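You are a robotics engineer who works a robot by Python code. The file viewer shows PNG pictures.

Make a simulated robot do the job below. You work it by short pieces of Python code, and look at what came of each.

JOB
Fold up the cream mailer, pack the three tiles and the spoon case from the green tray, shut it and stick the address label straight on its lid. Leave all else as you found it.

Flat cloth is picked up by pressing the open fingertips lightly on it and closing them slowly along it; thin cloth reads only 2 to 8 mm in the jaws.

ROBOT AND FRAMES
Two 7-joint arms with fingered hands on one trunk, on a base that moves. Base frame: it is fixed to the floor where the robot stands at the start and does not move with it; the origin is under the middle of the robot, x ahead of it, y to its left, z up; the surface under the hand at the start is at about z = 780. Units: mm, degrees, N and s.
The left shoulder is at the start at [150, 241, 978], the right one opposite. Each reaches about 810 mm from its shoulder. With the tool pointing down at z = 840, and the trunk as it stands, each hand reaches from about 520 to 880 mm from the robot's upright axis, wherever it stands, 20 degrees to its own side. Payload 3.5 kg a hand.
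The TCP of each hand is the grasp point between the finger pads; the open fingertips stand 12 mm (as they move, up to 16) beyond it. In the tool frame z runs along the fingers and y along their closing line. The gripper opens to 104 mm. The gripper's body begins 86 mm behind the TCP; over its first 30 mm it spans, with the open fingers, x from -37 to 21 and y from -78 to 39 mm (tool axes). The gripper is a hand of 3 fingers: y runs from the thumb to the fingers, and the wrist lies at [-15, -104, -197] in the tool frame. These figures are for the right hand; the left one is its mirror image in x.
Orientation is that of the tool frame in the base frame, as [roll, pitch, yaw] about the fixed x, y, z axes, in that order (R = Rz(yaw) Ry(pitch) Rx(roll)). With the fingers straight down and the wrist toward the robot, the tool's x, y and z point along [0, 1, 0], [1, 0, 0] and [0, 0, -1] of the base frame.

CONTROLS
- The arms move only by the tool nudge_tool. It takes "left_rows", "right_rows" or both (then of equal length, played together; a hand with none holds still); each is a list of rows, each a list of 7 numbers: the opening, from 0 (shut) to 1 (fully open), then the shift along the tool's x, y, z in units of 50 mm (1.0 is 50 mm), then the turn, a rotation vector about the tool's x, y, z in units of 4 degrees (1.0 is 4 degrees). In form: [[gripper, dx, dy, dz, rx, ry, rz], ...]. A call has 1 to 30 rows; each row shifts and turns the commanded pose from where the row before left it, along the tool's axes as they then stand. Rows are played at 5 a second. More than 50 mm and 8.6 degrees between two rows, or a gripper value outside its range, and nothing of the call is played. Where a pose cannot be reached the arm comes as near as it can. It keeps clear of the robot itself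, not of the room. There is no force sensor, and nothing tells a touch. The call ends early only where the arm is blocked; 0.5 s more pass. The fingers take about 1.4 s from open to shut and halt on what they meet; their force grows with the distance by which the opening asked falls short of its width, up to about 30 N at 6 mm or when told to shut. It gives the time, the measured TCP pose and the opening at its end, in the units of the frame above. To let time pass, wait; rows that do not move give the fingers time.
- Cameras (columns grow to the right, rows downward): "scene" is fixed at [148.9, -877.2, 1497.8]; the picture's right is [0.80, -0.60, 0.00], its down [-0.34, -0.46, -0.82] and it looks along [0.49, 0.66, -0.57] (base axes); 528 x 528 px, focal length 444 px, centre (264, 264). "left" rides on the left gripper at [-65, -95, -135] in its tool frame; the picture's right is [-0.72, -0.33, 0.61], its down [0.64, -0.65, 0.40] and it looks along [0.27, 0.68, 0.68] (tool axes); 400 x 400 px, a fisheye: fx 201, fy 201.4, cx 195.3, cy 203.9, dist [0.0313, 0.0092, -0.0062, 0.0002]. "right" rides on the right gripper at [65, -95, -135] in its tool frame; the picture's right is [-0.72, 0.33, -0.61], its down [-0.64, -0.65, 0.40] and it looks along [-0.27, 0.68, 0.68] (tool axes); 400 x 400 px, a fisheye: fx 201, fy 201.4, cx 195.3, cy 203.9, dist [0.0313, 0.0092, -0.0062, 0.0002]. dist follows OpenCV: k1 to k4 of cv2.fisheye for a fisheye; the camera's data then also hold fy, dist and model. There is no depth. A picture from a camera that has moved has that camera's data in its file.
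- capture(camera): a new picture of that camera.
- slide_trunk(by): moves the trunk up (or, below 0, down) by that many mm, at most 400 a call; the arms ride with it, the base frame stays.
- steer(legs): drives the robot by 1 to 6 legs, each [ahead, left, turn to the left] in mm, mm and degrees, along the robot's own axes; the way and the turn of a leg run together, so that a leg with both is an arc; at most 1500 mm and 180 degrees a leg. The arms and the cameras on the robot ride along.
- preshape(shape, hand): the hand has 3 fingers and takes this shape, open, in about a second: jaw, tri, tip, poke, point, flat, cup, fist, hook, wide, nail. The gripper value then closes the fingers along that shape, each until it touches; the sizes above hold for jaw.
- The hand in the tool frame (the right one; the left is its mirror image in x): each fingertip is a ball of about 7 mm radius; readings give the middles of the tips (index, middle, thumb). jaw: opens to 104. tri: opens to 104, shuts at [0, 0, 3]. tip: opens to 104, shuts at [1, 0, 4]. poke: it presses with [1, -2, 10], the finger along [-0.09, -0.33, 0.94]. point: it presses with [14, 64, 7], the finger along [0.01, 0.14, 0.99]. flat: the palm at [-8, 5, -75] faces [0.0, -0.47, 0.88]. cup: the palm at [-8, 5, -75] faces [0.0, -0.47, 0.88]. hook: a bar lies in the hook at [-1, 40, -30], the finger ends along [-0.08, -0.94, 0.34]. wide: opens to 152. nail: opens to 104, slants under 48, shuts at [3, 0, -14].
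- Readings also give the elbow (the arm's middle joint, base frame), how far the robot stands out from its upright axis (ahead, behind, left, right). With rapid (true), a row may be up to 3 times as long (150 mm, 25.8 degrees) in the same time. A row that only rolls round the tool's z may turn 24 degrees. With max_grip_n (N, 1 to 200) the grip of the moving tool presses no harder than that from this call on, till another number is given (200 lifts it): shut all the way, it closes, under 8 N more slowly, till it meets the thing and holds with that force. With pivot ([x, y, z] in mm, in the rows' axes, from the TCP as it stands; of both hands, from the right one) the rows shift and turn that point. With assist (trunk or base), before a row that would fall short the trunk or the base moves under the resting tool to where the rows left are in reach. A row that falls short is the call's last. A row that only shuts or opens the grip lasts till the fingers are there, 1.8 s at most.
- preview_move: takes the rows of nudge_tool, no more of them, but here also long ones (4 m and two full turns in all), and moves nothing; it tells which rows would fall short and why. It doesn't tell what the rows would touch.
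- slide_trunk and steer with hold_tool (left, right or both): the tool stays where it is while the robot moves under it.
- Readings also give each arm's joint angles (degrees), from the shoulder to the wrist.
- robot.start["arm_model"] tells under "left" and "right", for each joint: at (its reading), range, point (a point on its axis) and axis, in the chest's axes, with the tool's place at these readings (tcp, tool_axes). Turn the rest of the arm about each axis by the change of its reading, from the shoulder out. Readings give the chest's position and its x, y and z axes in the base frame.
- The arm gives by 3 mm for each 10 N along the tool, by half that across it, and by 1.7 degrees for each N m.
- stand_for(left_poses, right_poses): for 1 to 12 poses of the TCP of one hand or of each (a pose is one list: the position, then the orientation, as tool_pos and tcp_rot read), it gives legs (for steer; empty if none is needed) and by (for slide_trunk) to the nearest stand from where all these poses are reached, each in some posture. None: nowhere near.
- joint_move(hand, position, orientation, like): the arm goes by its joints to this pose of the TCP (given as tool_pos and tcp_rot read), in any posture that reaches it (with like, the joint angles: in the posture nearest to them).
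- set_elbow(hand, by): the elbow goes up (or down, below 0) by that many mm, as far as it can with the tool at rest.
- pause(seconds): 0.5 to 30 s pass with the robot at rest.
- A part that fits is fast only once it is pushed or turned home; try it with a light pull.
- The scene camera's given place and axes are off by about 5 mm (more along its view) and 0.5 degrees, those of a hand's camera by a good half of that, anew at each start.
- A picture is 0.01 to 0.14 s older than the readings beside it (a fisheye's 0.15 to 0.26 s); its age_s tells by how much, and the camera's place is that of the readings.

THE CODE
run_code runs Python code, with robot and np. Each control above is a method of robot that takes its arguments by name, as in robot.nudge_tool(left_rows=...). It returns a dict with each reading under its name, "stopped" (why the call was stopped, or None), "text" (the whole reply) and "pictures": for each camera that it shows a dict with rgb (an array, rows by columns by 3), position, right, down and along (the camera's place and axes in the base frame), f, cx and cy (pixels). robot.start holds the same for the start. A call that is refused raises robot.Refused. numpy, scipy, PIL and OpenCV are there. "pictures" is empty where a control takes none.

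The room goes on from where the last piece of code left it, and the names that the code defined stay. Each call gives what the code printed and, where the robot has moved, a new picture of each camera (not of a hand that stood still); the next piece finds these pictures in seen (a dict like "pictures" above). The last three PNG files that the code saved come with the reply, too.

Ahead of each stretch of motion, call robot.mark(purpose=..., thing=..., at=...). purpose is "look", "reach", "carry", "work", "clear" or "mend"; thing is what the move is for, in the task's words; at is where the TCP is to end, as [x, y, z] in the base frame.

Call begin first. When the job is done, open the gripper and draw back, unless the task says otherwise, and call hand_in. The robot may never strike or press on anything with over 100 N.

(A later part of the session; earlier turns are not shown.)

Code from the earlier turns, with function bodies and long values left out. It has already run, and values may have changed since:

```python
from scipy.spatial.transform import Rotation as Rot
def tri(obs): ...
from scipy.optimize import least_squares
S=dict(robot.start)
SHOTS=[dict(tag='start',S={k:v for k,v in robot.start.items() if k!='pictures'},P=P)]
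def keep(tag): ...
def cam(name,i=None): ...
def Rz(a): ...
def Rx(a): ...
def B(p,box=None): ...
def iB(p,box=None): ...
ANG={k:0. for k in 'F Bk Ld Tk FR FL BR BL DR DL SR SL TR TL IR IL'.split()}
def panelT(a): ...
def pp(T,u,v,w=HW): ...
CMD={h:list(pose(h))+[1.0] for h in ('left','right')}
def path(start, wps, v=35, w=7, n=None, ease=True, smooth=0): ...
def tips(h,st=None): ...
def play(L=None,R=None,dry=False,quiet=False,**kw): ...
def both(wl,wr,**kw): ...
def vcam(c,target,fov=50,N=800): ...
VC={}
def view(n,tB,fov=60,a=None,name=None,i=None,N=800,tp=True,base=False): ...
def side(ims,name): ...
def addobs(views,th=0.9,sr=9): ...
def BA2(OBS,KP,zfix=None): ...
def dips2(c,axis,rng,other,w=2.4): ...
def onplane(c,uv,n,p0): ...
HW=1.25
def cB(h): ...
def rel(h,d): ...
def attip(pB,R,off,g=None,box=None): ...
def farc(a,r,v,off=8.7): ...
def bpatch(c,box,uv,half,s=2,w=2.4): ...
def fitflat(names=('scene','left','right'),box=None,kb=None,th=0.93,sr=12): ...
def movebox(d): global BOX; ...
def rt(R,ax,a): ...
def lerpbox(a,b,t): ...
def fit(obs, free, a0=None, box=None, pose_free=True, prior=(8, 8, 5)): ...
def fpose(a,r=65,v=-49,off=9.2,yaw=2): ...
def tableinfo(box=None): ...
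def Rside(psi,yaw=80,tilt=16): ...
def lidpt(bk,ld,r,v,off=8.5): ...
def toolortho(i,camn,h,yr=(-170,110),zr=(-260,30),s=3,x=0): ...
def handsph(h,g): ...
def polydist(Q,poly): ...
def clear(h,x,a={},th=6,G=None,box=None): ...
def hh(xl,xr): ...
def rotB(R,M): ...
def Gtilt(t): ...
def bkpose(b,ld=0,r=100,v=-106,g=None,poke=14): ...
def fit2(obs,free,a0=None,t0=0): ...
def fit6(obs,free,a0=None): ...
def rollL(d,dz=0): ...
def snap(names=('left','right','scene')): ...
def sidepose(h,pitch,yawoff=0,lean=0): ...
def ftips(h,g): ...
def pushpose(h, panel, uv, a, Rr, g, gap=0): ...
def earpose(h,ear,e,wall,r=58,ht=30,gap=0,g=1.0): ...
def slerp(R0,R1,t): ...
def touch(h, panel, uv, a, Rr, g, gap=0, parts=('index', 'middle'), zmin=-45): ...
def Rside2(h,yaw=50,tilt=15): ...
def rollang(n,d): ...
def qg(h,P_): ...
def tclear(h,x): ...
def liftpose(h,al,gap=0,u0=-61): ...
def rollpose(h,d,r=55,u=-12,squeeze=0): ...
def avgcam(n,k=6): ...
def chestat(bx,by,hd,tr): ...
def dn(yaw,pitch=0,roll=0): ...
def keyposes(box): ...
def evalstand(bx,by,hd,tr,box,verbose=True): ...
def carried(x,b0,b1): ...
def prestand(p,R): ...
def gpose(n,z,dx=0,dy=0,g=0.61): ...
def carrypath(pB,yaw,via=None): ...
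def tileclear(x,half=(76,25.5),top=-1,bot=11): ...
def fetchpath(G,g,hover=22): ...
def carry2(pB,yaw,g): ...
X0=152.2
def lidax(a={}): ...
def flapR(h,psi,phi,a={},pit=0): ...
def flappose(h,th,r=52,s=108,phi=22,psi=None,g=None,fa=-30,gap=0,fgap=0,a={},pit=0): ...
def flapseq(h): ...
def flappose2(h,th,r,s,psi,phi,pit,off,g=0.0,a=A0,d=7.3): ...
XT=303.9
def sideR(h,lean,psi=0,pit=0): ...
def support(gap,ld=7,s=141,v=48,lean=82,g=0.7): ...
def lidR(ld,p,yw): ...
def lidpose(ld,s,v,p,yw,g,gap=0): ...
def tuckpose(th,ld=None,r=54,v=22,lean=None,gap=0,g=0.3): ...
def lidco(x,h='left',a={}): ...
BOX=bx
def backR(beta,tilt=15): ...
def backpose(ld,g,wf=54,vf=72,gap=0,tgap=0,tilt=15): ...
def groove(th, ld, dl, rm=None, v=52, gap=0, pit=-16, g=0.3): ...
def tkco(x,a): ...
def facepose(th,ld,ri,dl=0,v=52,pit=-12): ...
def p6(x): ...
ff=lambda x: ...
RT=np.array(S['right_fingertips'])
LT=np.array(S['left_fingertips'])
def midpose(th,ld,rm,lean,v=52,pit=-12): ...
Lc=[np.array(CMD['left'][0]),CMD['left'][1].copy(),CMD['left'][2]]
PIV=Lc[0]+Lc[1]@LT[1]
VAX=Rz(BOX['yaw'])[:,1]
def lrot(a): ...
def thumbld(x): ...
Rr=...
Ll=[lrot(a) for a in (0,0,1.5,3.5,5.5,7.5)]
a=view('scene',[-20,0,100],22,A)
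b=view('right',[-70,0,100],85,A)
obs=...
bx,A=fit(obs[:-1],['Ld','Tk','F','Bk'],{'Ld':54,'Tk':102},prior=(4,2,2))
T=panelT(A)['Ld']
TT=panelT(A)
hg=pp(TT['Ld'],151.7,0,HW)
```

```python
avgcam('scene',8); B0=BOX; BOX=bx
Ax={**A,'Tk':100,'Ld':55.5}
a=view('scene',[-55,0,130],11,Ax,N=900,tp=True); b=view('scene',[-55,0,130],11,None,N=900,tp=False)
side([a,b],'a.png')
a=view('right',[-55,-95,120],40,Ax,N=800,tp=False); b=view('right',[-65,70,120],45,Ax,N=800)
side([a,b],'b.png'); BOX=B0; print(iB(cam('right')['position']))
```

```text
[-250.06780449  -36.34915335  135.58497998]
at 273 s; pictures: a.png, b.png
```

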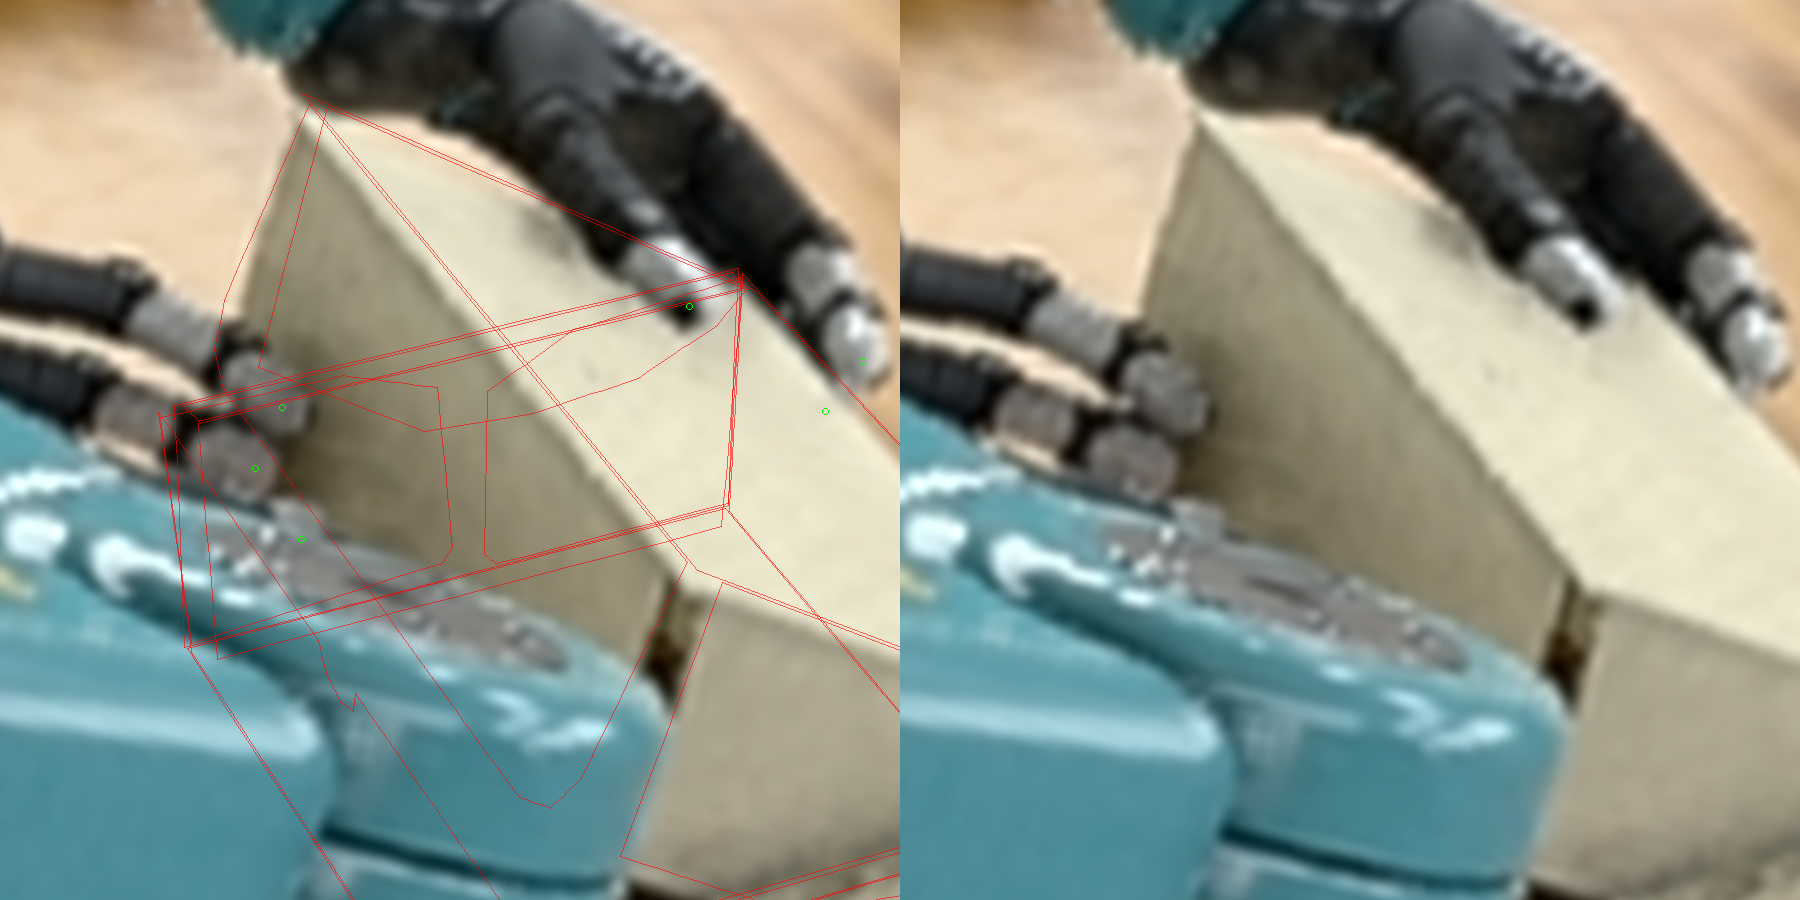

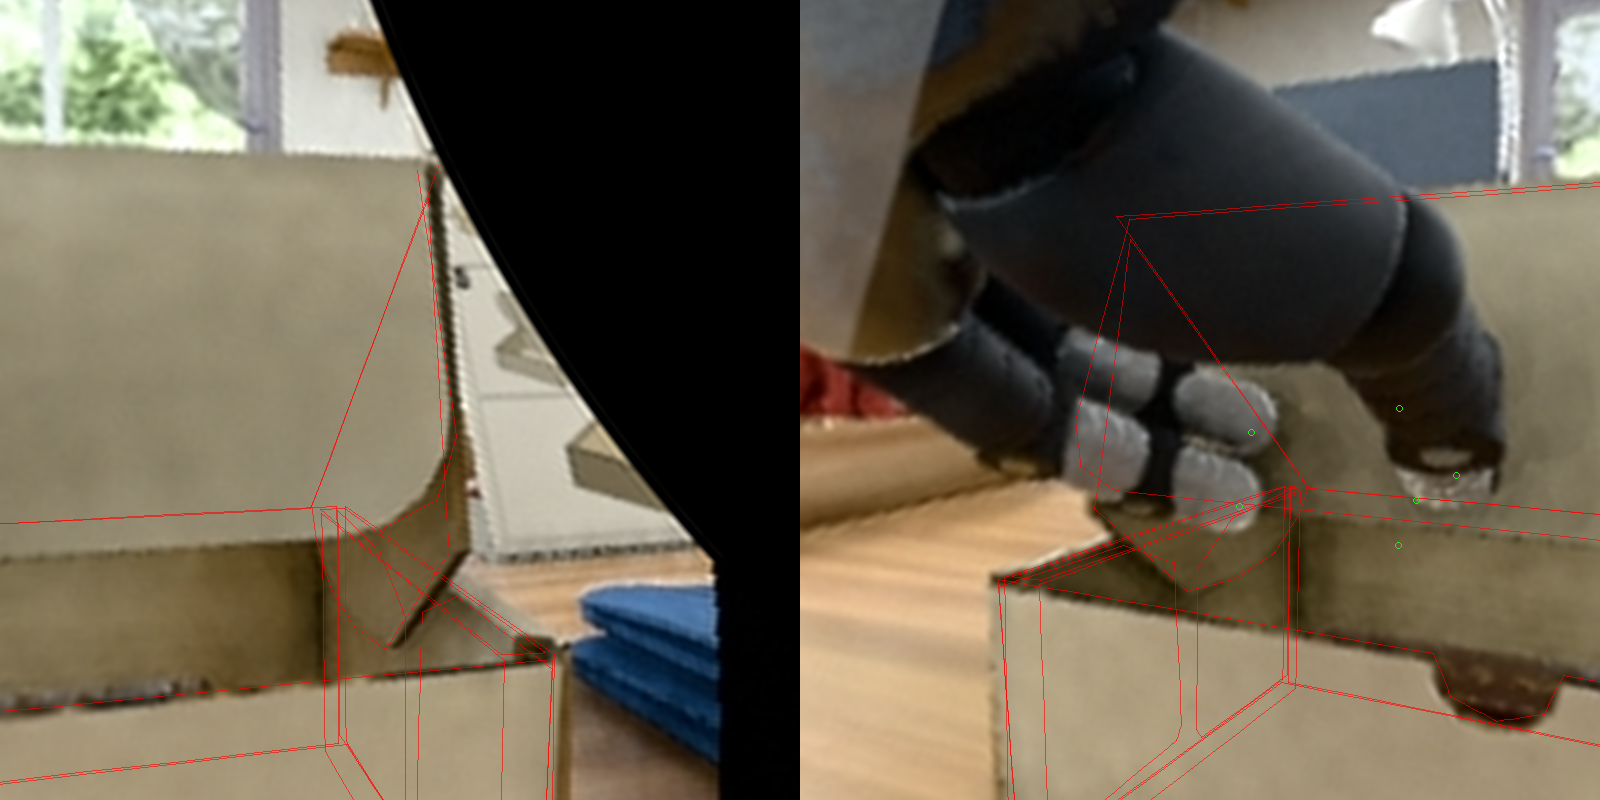

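```python
FF=Rz(BOX['yaw'])@np.array([3.5,0,0])
Rr=[midpose(*q) for q in ((105,60,40,59),(105,62.5,37,60),(105,65,34,61),(105,67,31,62),(105,68,30,62))]
Ll=[lrot(a) for a in (10,12.5,15,17.5,19.5)]
print([iB(x[0]+x[1]@RT[0]).round(0).tolist() for x in Rr],[clear('left',l,{'Ld':68},th=5) for l in Ll[-1:]])
play(Ll,Rr)
snap()
A={'Tk':103,'Ld':68}
a=view('scene',[-20,0,90],22,A); b=view('right',[-70,0,90],85,A)
side([a,b],'a.png'); view('left',[-20,70,90],85,A,'b.png')
```

```text
[[-78.0, 53.0, 101.0], [-79.0, 53.0, 97.0], [-79.0, 53.0, 94.0], [-80.0, 53.0, 91.0], [-80.0, 53.0, 89.0]] ['BL:index[z-43]5 Bk:index[z-43]3 Bk:middle[z4]-2 DL:thumb[z-45]-1 Ld:thumb[z-10]-8 SL:index[z-43]3 SL:middle[z-48]4 TL:index[z-49]4']
["left joints allow a turn about the tool's z of: [50.0, -80.0]", "right joints allow a turn about the tool's z of: [70.0, -90.0]"]
left B [53.5 67.9 86.2] err [3.8 1.7 2.5] rot [-0.4  0.1  0.3] w 53.4 q [45, 39, -57, 67, 123, -25, 25]
   tips tool [[-6.5, 34.9, 4.0], [11.7, 36.4, 4.0], [-7.3, -32.1, 2.7]] B [[88.0, 69.5, 77.0], [81.5, 72.9, 60.3], [28.2, 57.9, 104.9]]
right B [-87.   30.1  97.2] err [-2.7 -0.4 -1.4] rot [-0.  -0.2  0.6] w 31.7 q [64, -2, -107, 94, -10, -74, 17]
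   tips tool [[5.8, 21.9, 4.1], [-11.6, 22.3, 3.5], [0.2, -24.2, 2.1]] B [[-82.4, 50.7, 88.1], [-74.7, 51.3, 103.7], [-89.5, 5.9, 98.4]]
at 274 s; pictures: scene, right, left, a.png, b.png
```

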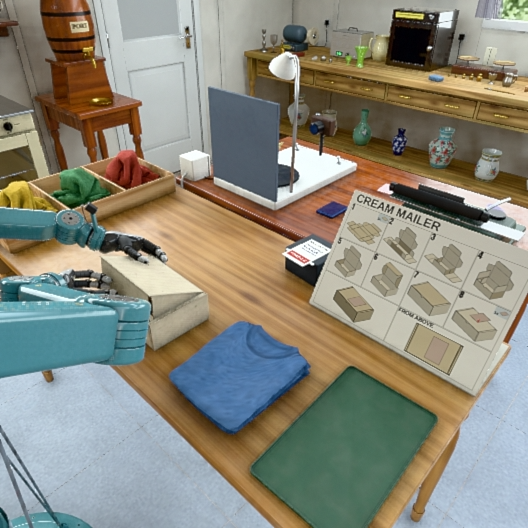

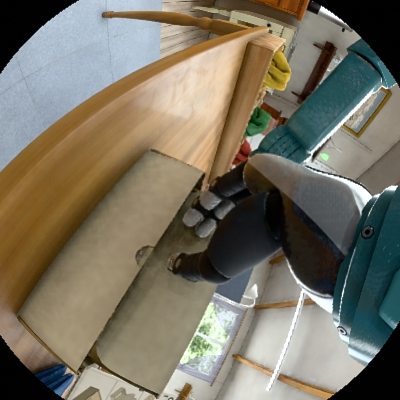

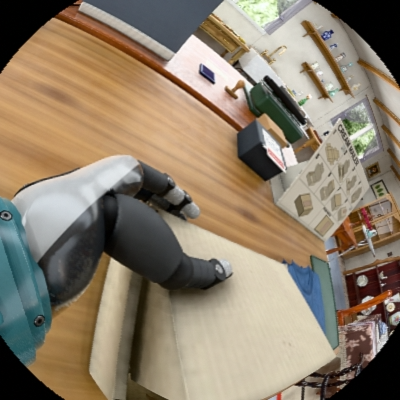

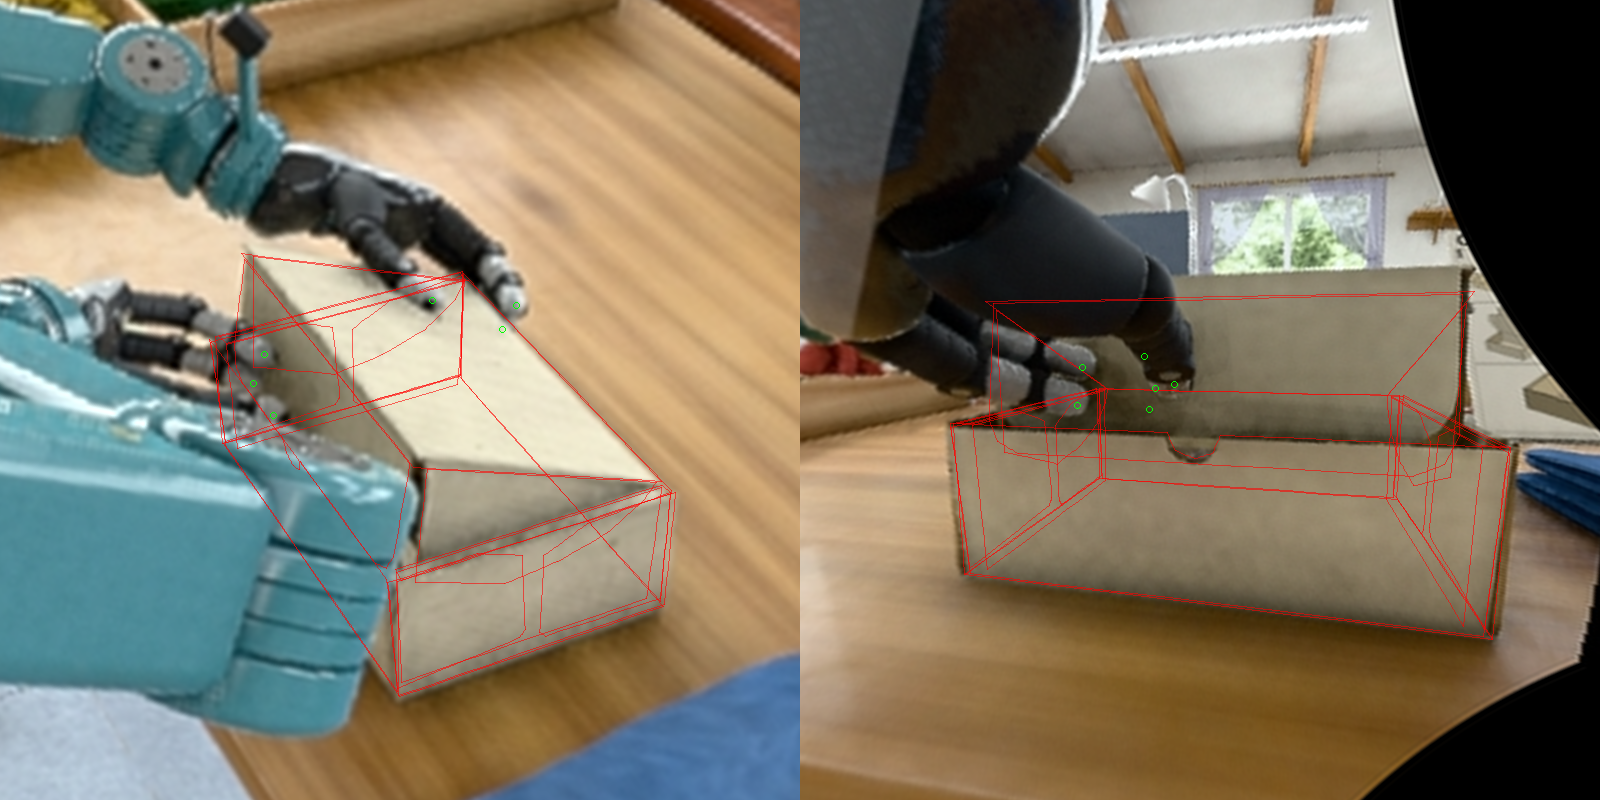

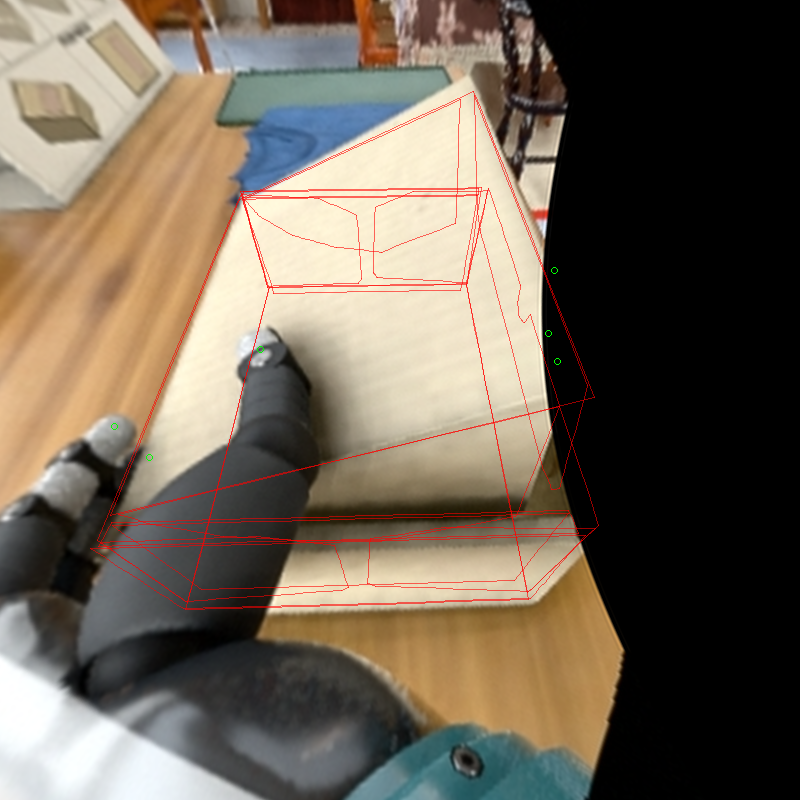

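```python
RT=np.array([[6,22.6,3.9],[-11,22.6,3.9],[0,-23.6,2.5]])
def presspose(ld,s=132,v=22,gap=0,lean=None):
    T=panelT({'Ld':ld})['Ld']; lean=(90-ld)*0.6+8 if lean is None else lean; R=sideR('right',lean,0,0)
    nW=Rz(BOX['yaw'])@T[:3,2]; i=int((RT[:2]@R.T@nW).argmax())
    return list(attip(pp(T,X0+s,v,HW-8.3-gap),R,RT[i],CMD['right'][2]))
PP=presspose(69,gap=6)
Ll=[lrot(a) for a in (21.5,23.5)]
Rr=[list(CMD['right'])]*2+path(CMD['right'],[(rel('right',[-13,-2,6]),None,None),(B([-92,12,140]),slerp(CMD['right'][1],PP[1],0.5),None),(PP[0]+[0,0,10],slerp(CMD['right'][1],PP[1],0.9),None),PP],v=16,w=8,smooth=1)
for r in Rr: print(iB(r[0]).round(0),clear('right',r,{'Ld':68,'Tk':99},th=8),hh(Ll[-1],r))
r=play(Ll,Rr+[presspose(80),presspose(91)],dry=True)
if 'every row' in r['text']:
    robot.mark(purpose='reach',thing='front edge of the lid',at=PP[0].tolist())
    play(Ll,Rr); snap()
    A={'Tk':98,'Ld':71}
    a=view('scene',[-20,0,90],22,A); b=view('right',[-70,0,90],85,A)
    side([a,b],'a.png')
```

```text
[-84.  30.  99.] F:index[z4]5 Tk:index[z4]-2 Tk:middle[z4]-7 Tk:thumb[z3]5 thumb-middle 58
[-84.  30.  99.] F:index[z4]5 Tk:index[z4]-2 Tk:middle[z4]-7 Tk:thumb[z3]5 thumb-middle 58
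[-91.  28. 104.] Tk:index[z4]5 Tk:middle[z4]0 thumb-middle 65
[-94.  24. 113.] Tk:middle[z4]6 thumb-middle 71
[-94.  19. 125.] Tk:middle[z4]8 thumb-middle 75
[-90.  14. 136.] Ld:middle[z4]7 Tk:middle[z4]6 thumb-middle 76
[-79.   9. 142.] Ld:middle[z4]4 Tk:middle[z4]5 thumb-middle 73
[-65.   6. 146.] Ld:index[z4]-1 Ld:thumb[z3]3 Tk:index[z4]-0 Tk:thumb[z3]4 thumb-middle 66
[-51.   2. 149.] Ld:index[z4]4 Tk:index[z4]7 thumb-middle 62
[-41.   0. 148.] Ld:index[z4]8 thumb-middle 58
[-38.  -1. 143.] Ld:index[z4]4 Ld:thumb[z3]8 thumb-middle 53
preview 13 rows: every row is in reach
left fingertips at the last pose, as now bent (base frame): [[504.0, 33.0, 854.0], [500.0, 35.0, 838.0], [445.0, 12.0, 878.0]]
right fingertips at the last pose, as now bent (base frame): [[374.0, -34.0, 863.0], [390.0, -32.0, 867.0], [386.0, -79.0, 865.0]]
["left joints allow a turn about the tool's z of: [40.0, -80.0]", "right joints allow a turn about the tool's z of: [120.0, -80.0]"]
left B [49.4 69.2 82.8] err [1.3 2.7 1.4] rot [-0.3  0.3  0.1] w 55.2 q [41, 37, -52, 67, 124, -25, 17]
   tips tool [[-6.5, 34.9, 4.0], [11.0, 35.7, 4.2], [-6.4, -33.6, 3.5]] B [[84.4, 70.7, 76.0], [78.7, 73.7, 59.7], [21.2, 58.4, 99.2]]
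right B [-38.1   0.3 142. ] err [-0.6  0.9 -0.8] rot [-0.  -0.3  0.4] w 31.6 q [78, 12, -88, 88, 62, -47, -16]
   tips tool [[5.8, 21.9, 4.1], [-10.9, 23.3, 3.4], [0.2, -24.2, 2.1]] B [[-42.2, 22.2, 136.1], [-26.9, 23.7, 142.7], [-37.4, -23.9, 140.0]]
at 277 s; pictures: scene, right, left, a.png
```

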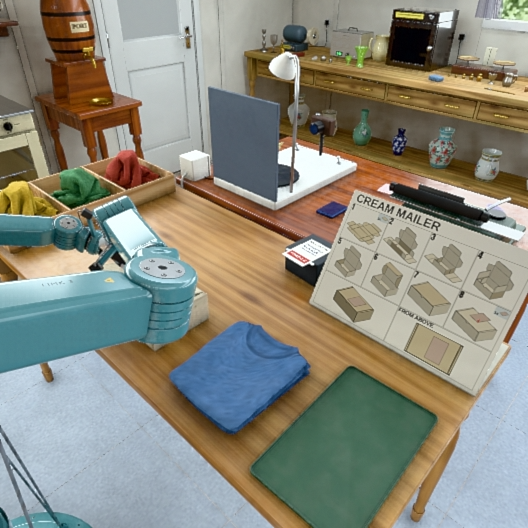

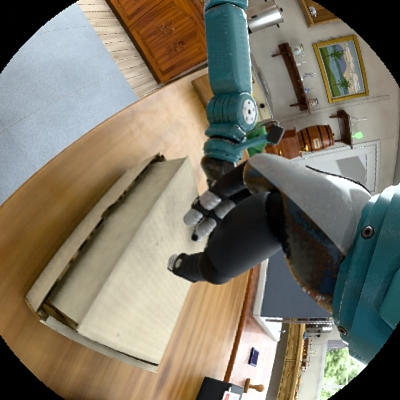

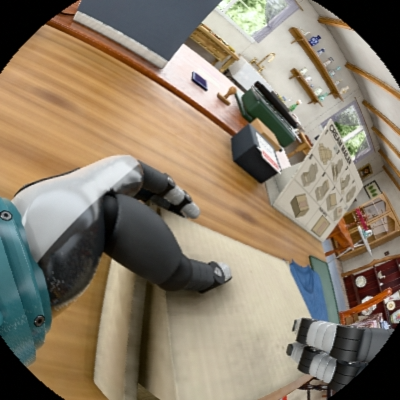

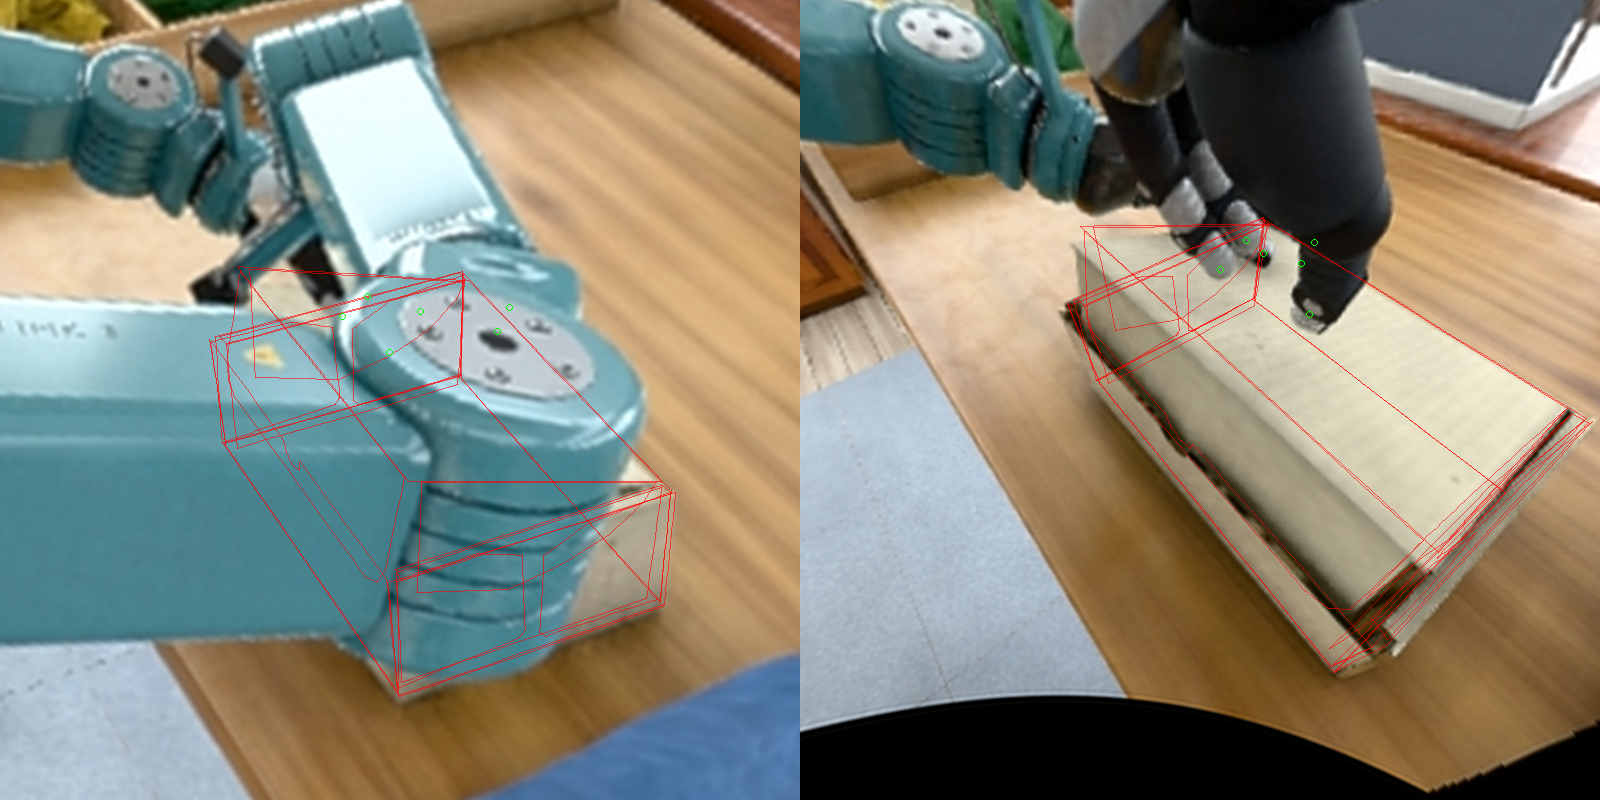

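```python
Rr=[presspose(l) for l in (73,77,81,84.5,87.5,89.5,91,91)]
Lp=[B([30,175,150]),Rz(BOX['yaw'])@Rx(22)@Rz(-BOX['yaw'])@CMD['left'][1],0.8]
Ll=[list(CMD['left'])]*2+[[CMD['left'][0],CMD['left'][1],0.8]]+path([CMD['left'][0],CMD['left'][1],0.8],[(rel('left',[3,40,14]),None,0.8),Lp],n=5,smooth=1)
for l,r,ld in zip(Ll,Rr,(73,77,81,84.5,87.5,89.5,91,91)): print(clear('left',l,{'Ld':ld,'Tk':90},th=3),'|',hh(l,r))
r=play(Ll,Rr,dry=True)
if 'every row' in r['text']:
    robot.mark(purpose='work',thing='lid, pressed home',at=Rr[-1][0].tolist())
    play(Ll,Rr); snap()
    A={'Tk':90,'Ld':90}
    a=view('left',[0,30,60],80,A); b=view('right',[-30,-20,70],90,A)
    side([a,b],'a.png')
```

```text
Bk:index[z-43]2 Bk:middle[z4]-2 DL:thumb[z-45]0 Ld:thumb[z-10]-8 SL:index[z-43]2 | thumb-middle 48
Bk:index[z-43]2 Bk:middle[z4]-2 Ld:thumb[z3]-6 SL:index[z-43]2 | thumb-middle 45
Ld:thumb[z3]0 SL:index[z-44]3 | thumb-middle 38
 | thumb-middle 47
 | thumb-middle 56
 | thumb-middle 69
 | thumb-middle 86
 | thumb-middle 100
preview 8 rows: every row is in reach
left fingertips at the last pose, as now bent (base frame): [[471.0, 140.0, 924.0], [464.0, 148.0, 911.0], [410.0, 111.0, 941.0]]
right fingertips at the last pose, as now bent (base frame): [[374.0, -34.0, 863.0], [390.0, -31.0, 866.0], [386.0, -79.0, 865.0]]
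["left joints allow a turn about the tool's z of: [0.0, -110.0]", "right joints allow a turn about the tool's z of: [140.0, -50.0]"]
left B [ 29.4 177.1 147.5] err [-0.9  2.  -2.5] rot [-0.  0. -0.] w 85.0 q [61, 62, -73, 87, 98, -25, 50]
   tips tool [[-5.1, 48.1, 4.1], [11.1, 48.4, 3.5], [0.0, -50.4, 2.7]] B [[76.1, 185.5, 137.6], [70.4, 194.3, 125.2], [-16.9, 159.8, 158.0]]
right B [-50.5  -0.5  87.5] err [-0.   0.1  0.6] rot [ 0.  -0.2  0.3] w 31.1 q [74, 8, -88, 74, 80, -46, -30]
   tips tool [[6.3, 23.0, 4.4], [-10.9, 23.3, 3.4], [0.2, -24.2, 2.1]] B [[-56.3, 22.5, 82.3], [-39.3, 22.9, 85.6], [-50.2, -24.7, 85.4]]
at 279 s; pictures: scene, right, left, a.png
```

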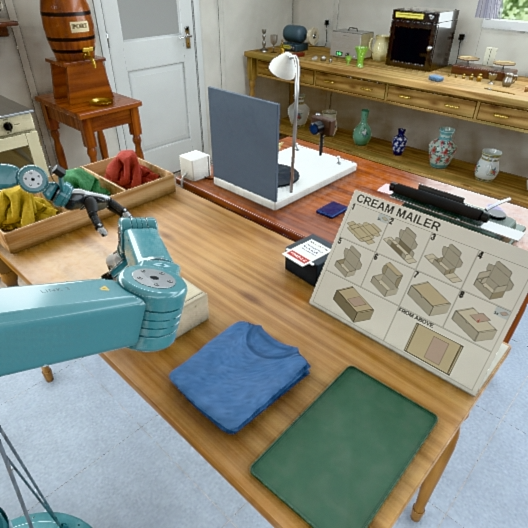

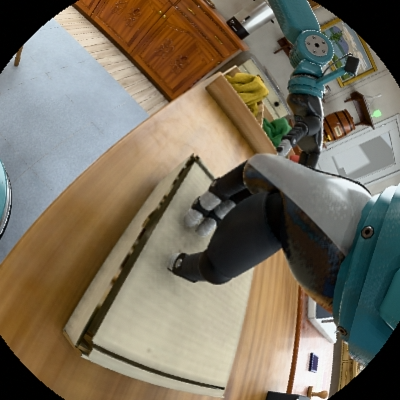

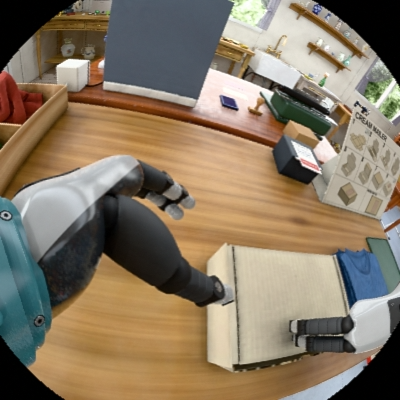

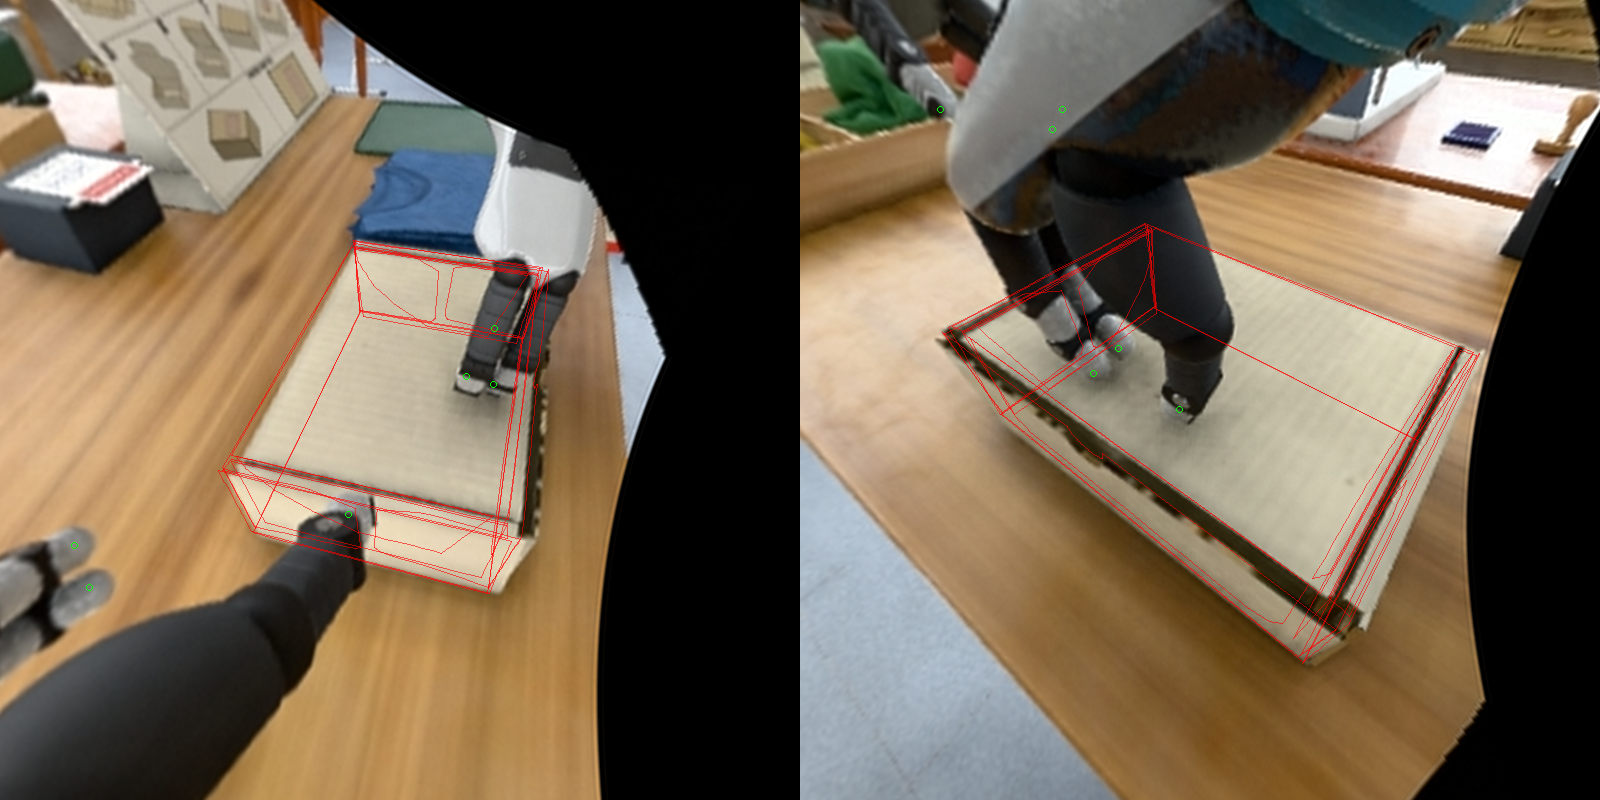

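```python
robot.mark(purpose='clear',thing='lid',at=rel('right',[0,0,45]).tolist())
play(None,[[rel('right',[0,0,d]),CMD['right'][1],CMD['right'][2]] for d in (6,20,45)])
snap()
A={'Tk':90,'Ld':90}
a=view('left',[-20,60,60],55,A); b=view('right',[-30,-20,70],80,A)
side([a,b],'a.png')
a=view('left',[-20,60,60],55,None); b=view('right',[-30,-20,70],80,None)
side([a,b],'b.png')
```

```text
["right joints allow a turn about the tool's z of: [140.0, -50.0]"]
right B [-49.7   0.4 132.7] err [0.6 1.1 0.8] rot [ 0.  -0.2  0.3] w 32.2 q [78, 10, -86, 78, 80, -50, -26]
   tips tool [[6.3, 23.0, 4.4], [-10.9, 23.3, 3.4], [0.2, -24.2, 2.1]] B [[-55.5, 23.4, 127.5], [-38.6, 23.8, 130.8], [-49.5, -23.8, 130.6]]
at 280 s; pictures: scene, right, a.png, b.png
```

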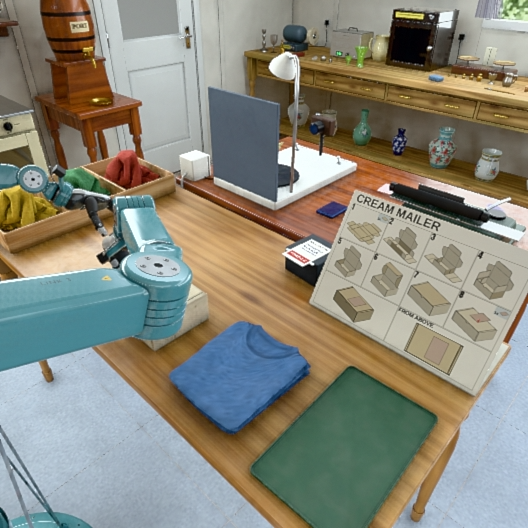

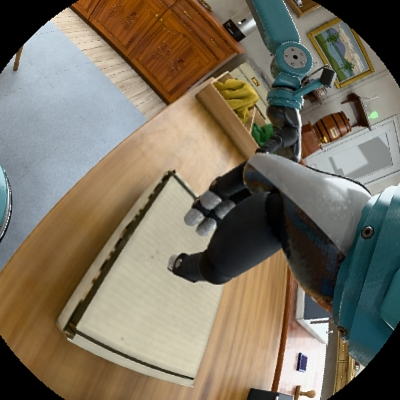

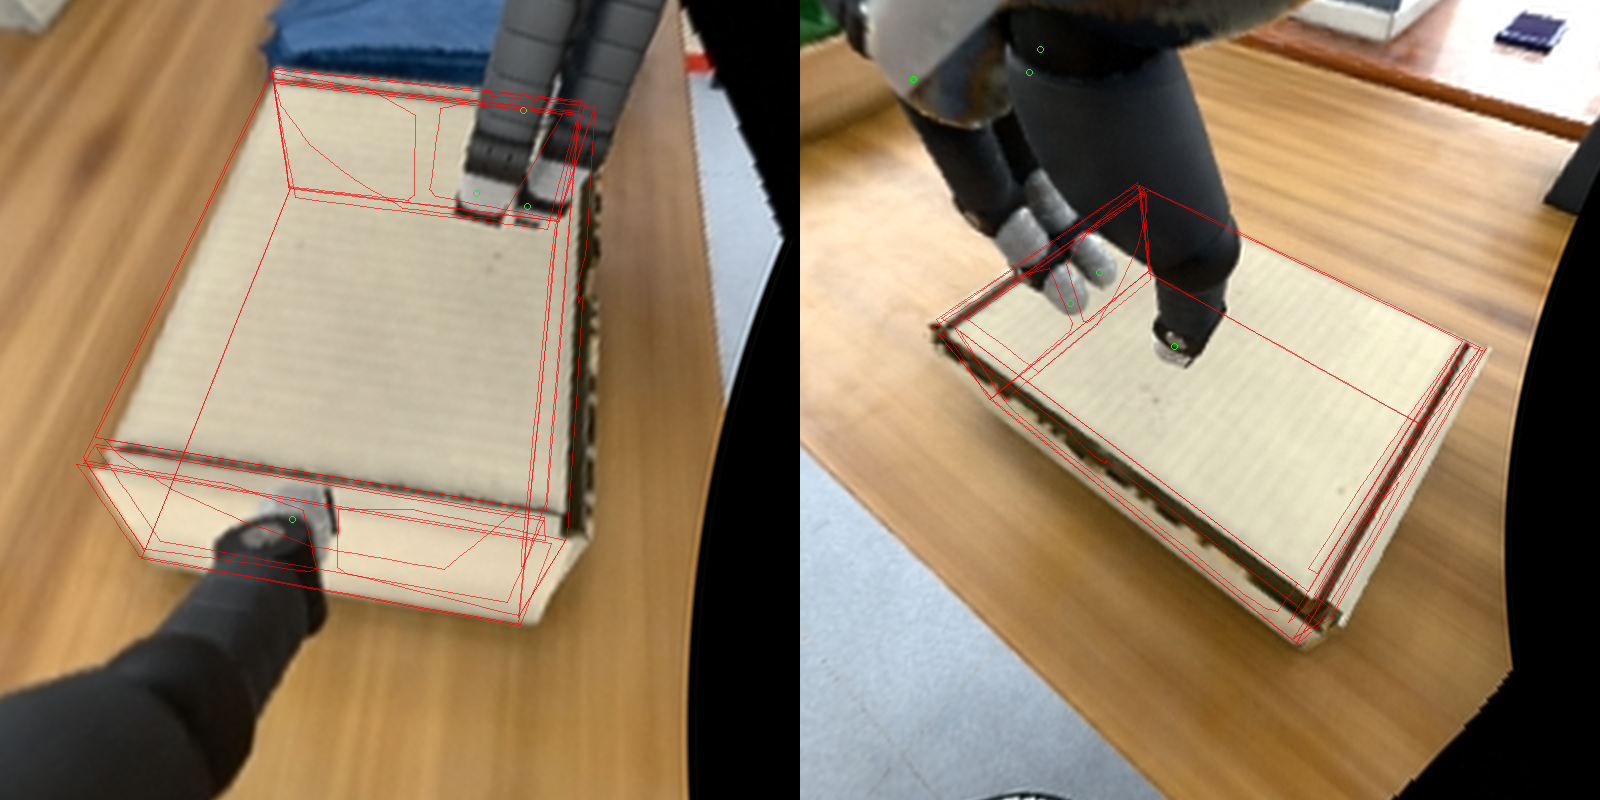

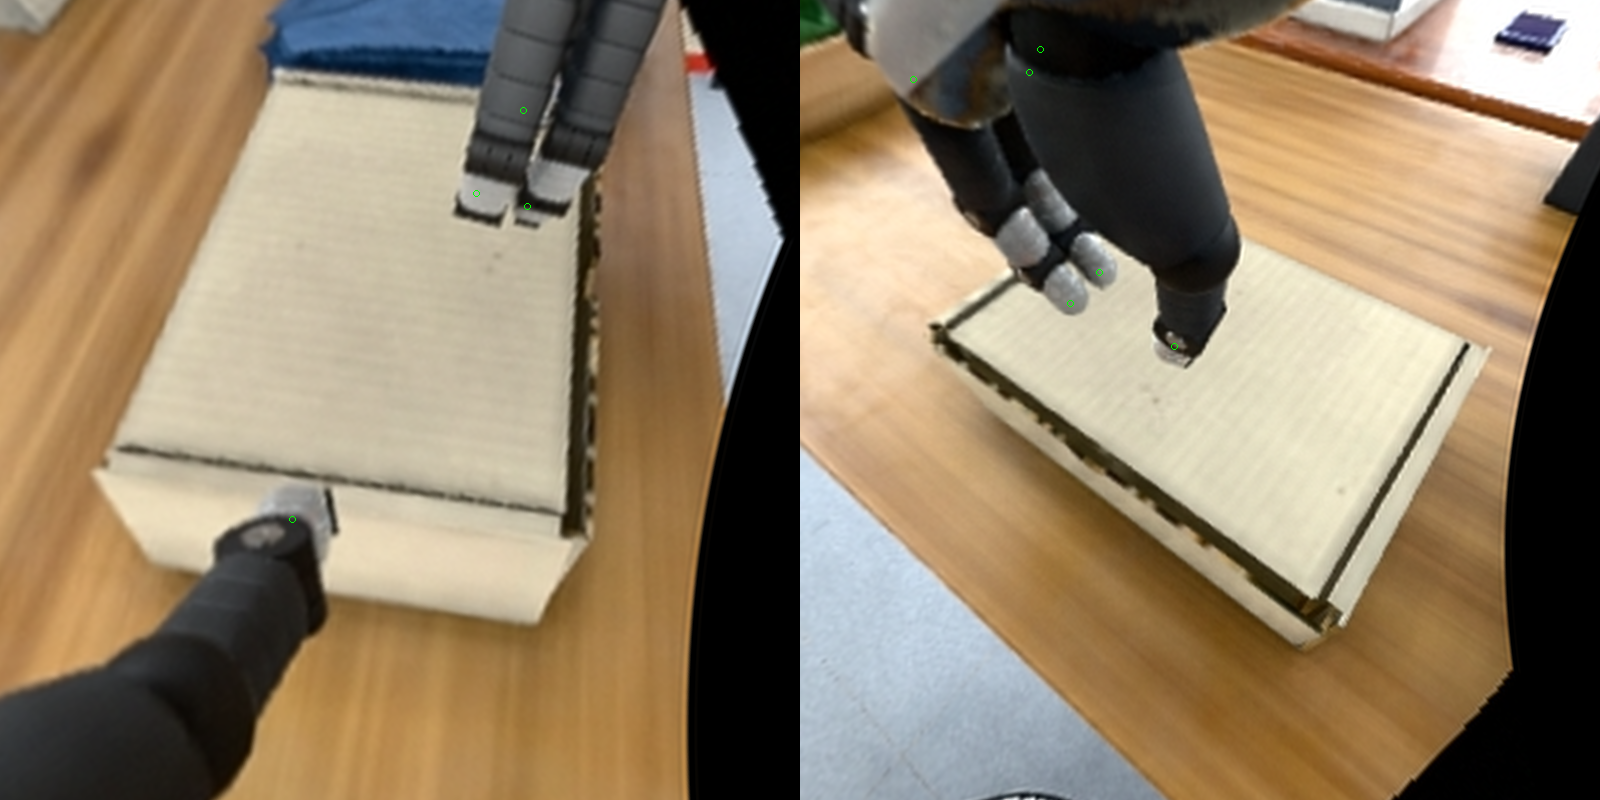

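```python
keep('shut'); ANG.update({'Ld':90,'Tk':88,'DR':90,'DL':90})
avgcam('scene',8)
print([(i,s['tag']) for i,s in enumerate(SHOTS)][-10:])
it={s['tag']:i for i,s in enumerate(SHOTS)}
LC=[830,-152,854]
a=view('scene',LC,10,None,base=True,tp=False,N=700); Vs=VC['scene']
b=view('left',LC,20,None,base=True,tp=False,N=700); Vl=VC['left']
c=view('right',LC,24,None,base=True,tp=False,N=700,i=it['flaps']); Vr=VC['right']
d=view('right',LC,24,None,base=True,tp=False,N=700,i=it['tray']); Vr2=VC['right']
side([a,b],'a.png'); side([c,d],'b.png')
view('right',[860,-500,860],45,None,'c.png',base=True,tp=False,N=900,i=it['tray'])
```

```text
[(41, 'FL136'), (42, 'underSL'), (43, 'SL88'), (44, 'tray'), (45, 'packed'), (46, 'flaps'), (47, 'lid50'), (48, 'slid'), (49, 'tuck100'), (50, 'shut')]
at 280 s; pictures: a.png, b.png, c.png
```

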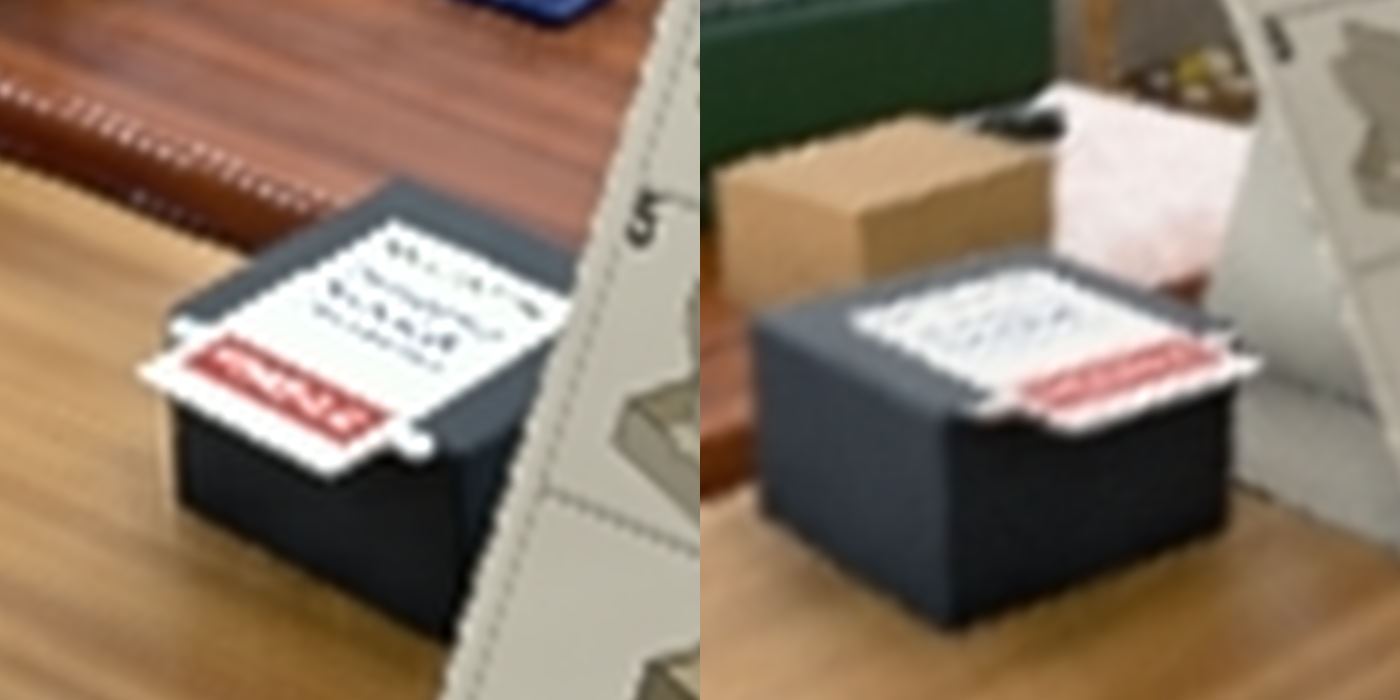

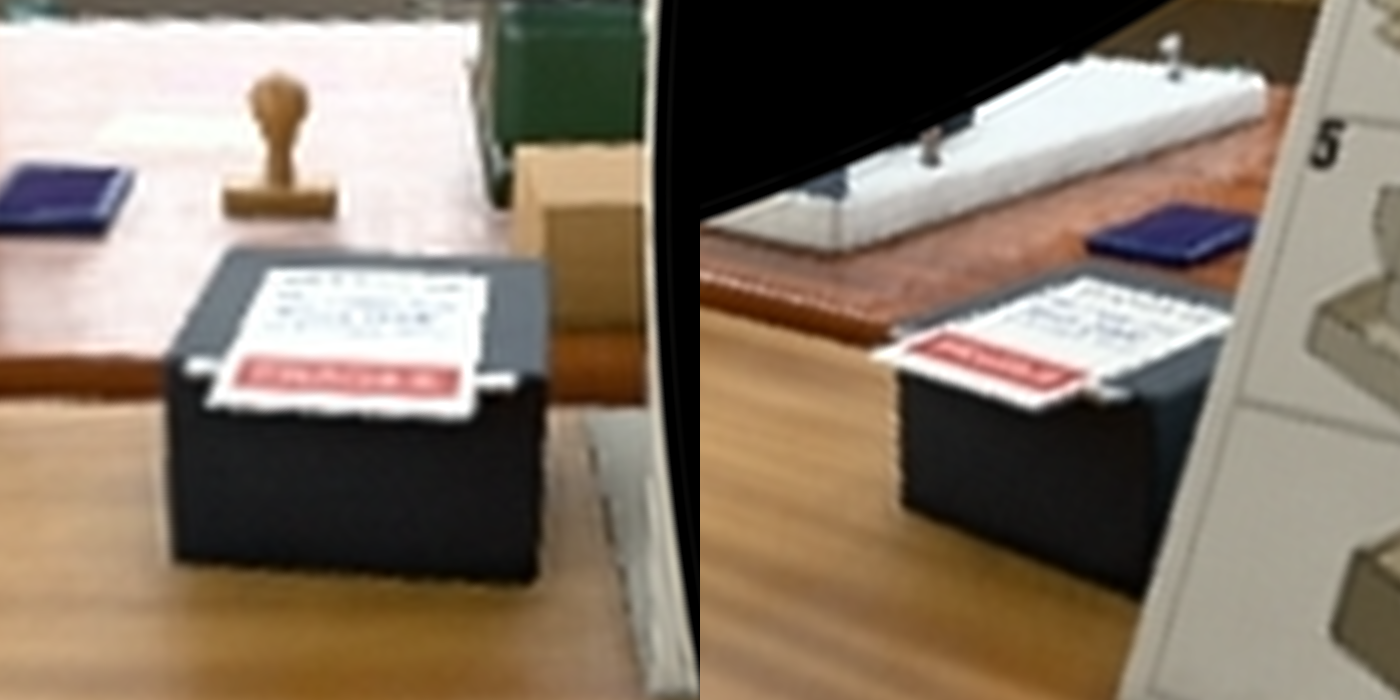

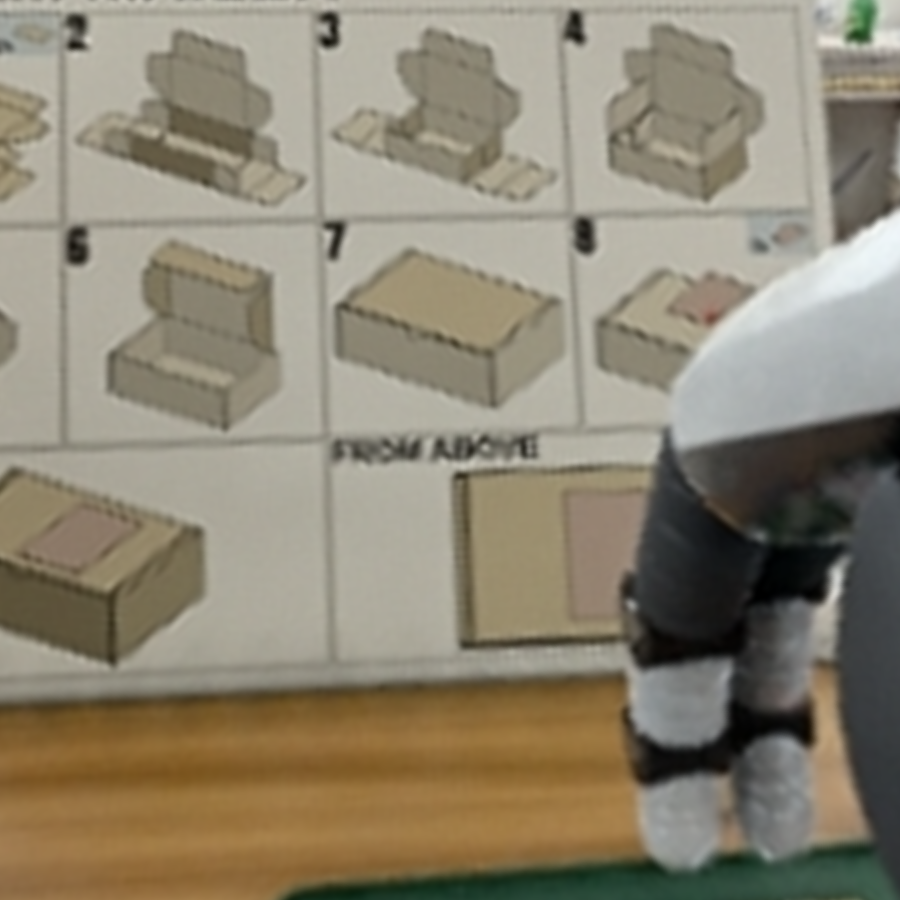

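```python
NL=tri([(Vs,(135,371)),(Vl,(365,434)),(Vr,(206,407)),(Vr2,(171,357))]); NR=tri([(Vs,(328,479)),(Vl,(563,366)),(Vr,(470,419)),(Vr2,(336,409))])
FL_=tri([(Vs,(394,219)),(Vl,(150,315)),(Vr,(267,268)),(Vr2,(378,277))]); FR_=tri([(Vl,(343,268)),(Vr,(488,274))])
for n_,q in (('NL',NL),('NR',NR),('FL',FL_),('FR',FR_)): print(n_,q[0].round(1),q[1])
for n_,q in (('disp bot L',tri([(Vs,(178,505)),(Vl,(248,630)),(Vr,(172,560)),(Vr2,(202,510))])),('disp bot R',tri([(Vl,(530,525)),(Vr,(537,580))])),
  ('bar L',tri([(Vs,(172,326)),(Vl,(272,409)),(Vr,(187,364))])),('bar R',tri([(Vs,(428,447)),(Vr,(516,381)),(Vr2,(428,397))])),
  ('card bottom left',tri([(Vl,(700,545)),(Vs,(440,700))]))): print(n_,q[0].round(1),q[1])
view('scene',[865,-530,815],9,None,'a.png',base=True,tp=False,N=900)
view('scene',[880,-330,830],12,None,'b.png',base=True,tp=False,N=700)
```

```text
NL [ 774.9 -120.3  855.3] [1.6, 2.0, 0.8, 2.0]
NR [ 780.3 -197.3  856. ] [2.2, 1.0, 1.0, 1.9]
FL [ 885.3 -111.   858.5] [1.5, 1.8, 0.5, 1.5]
FR [ 889.  -188.1  859. ] [1.9, 1.9]
disp bot L [805.3 -98.8 783.3] [1.5, 0.3, 1.6, 0.3]
disp bot R [ 817.6 -215.9  782.7] [1.6, 1.6]
bar L [ 800.4 -106.5  855.6] [1.5, 0.8, 1.9]
bar R [ 809.7 -207.7  856.7] [0.9, 0.4, 0.9]
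card bottom left [ 773.5 -244.8  793.4] [9.6, 9.6]
at 280 s; pictures: a.png, b.png
```

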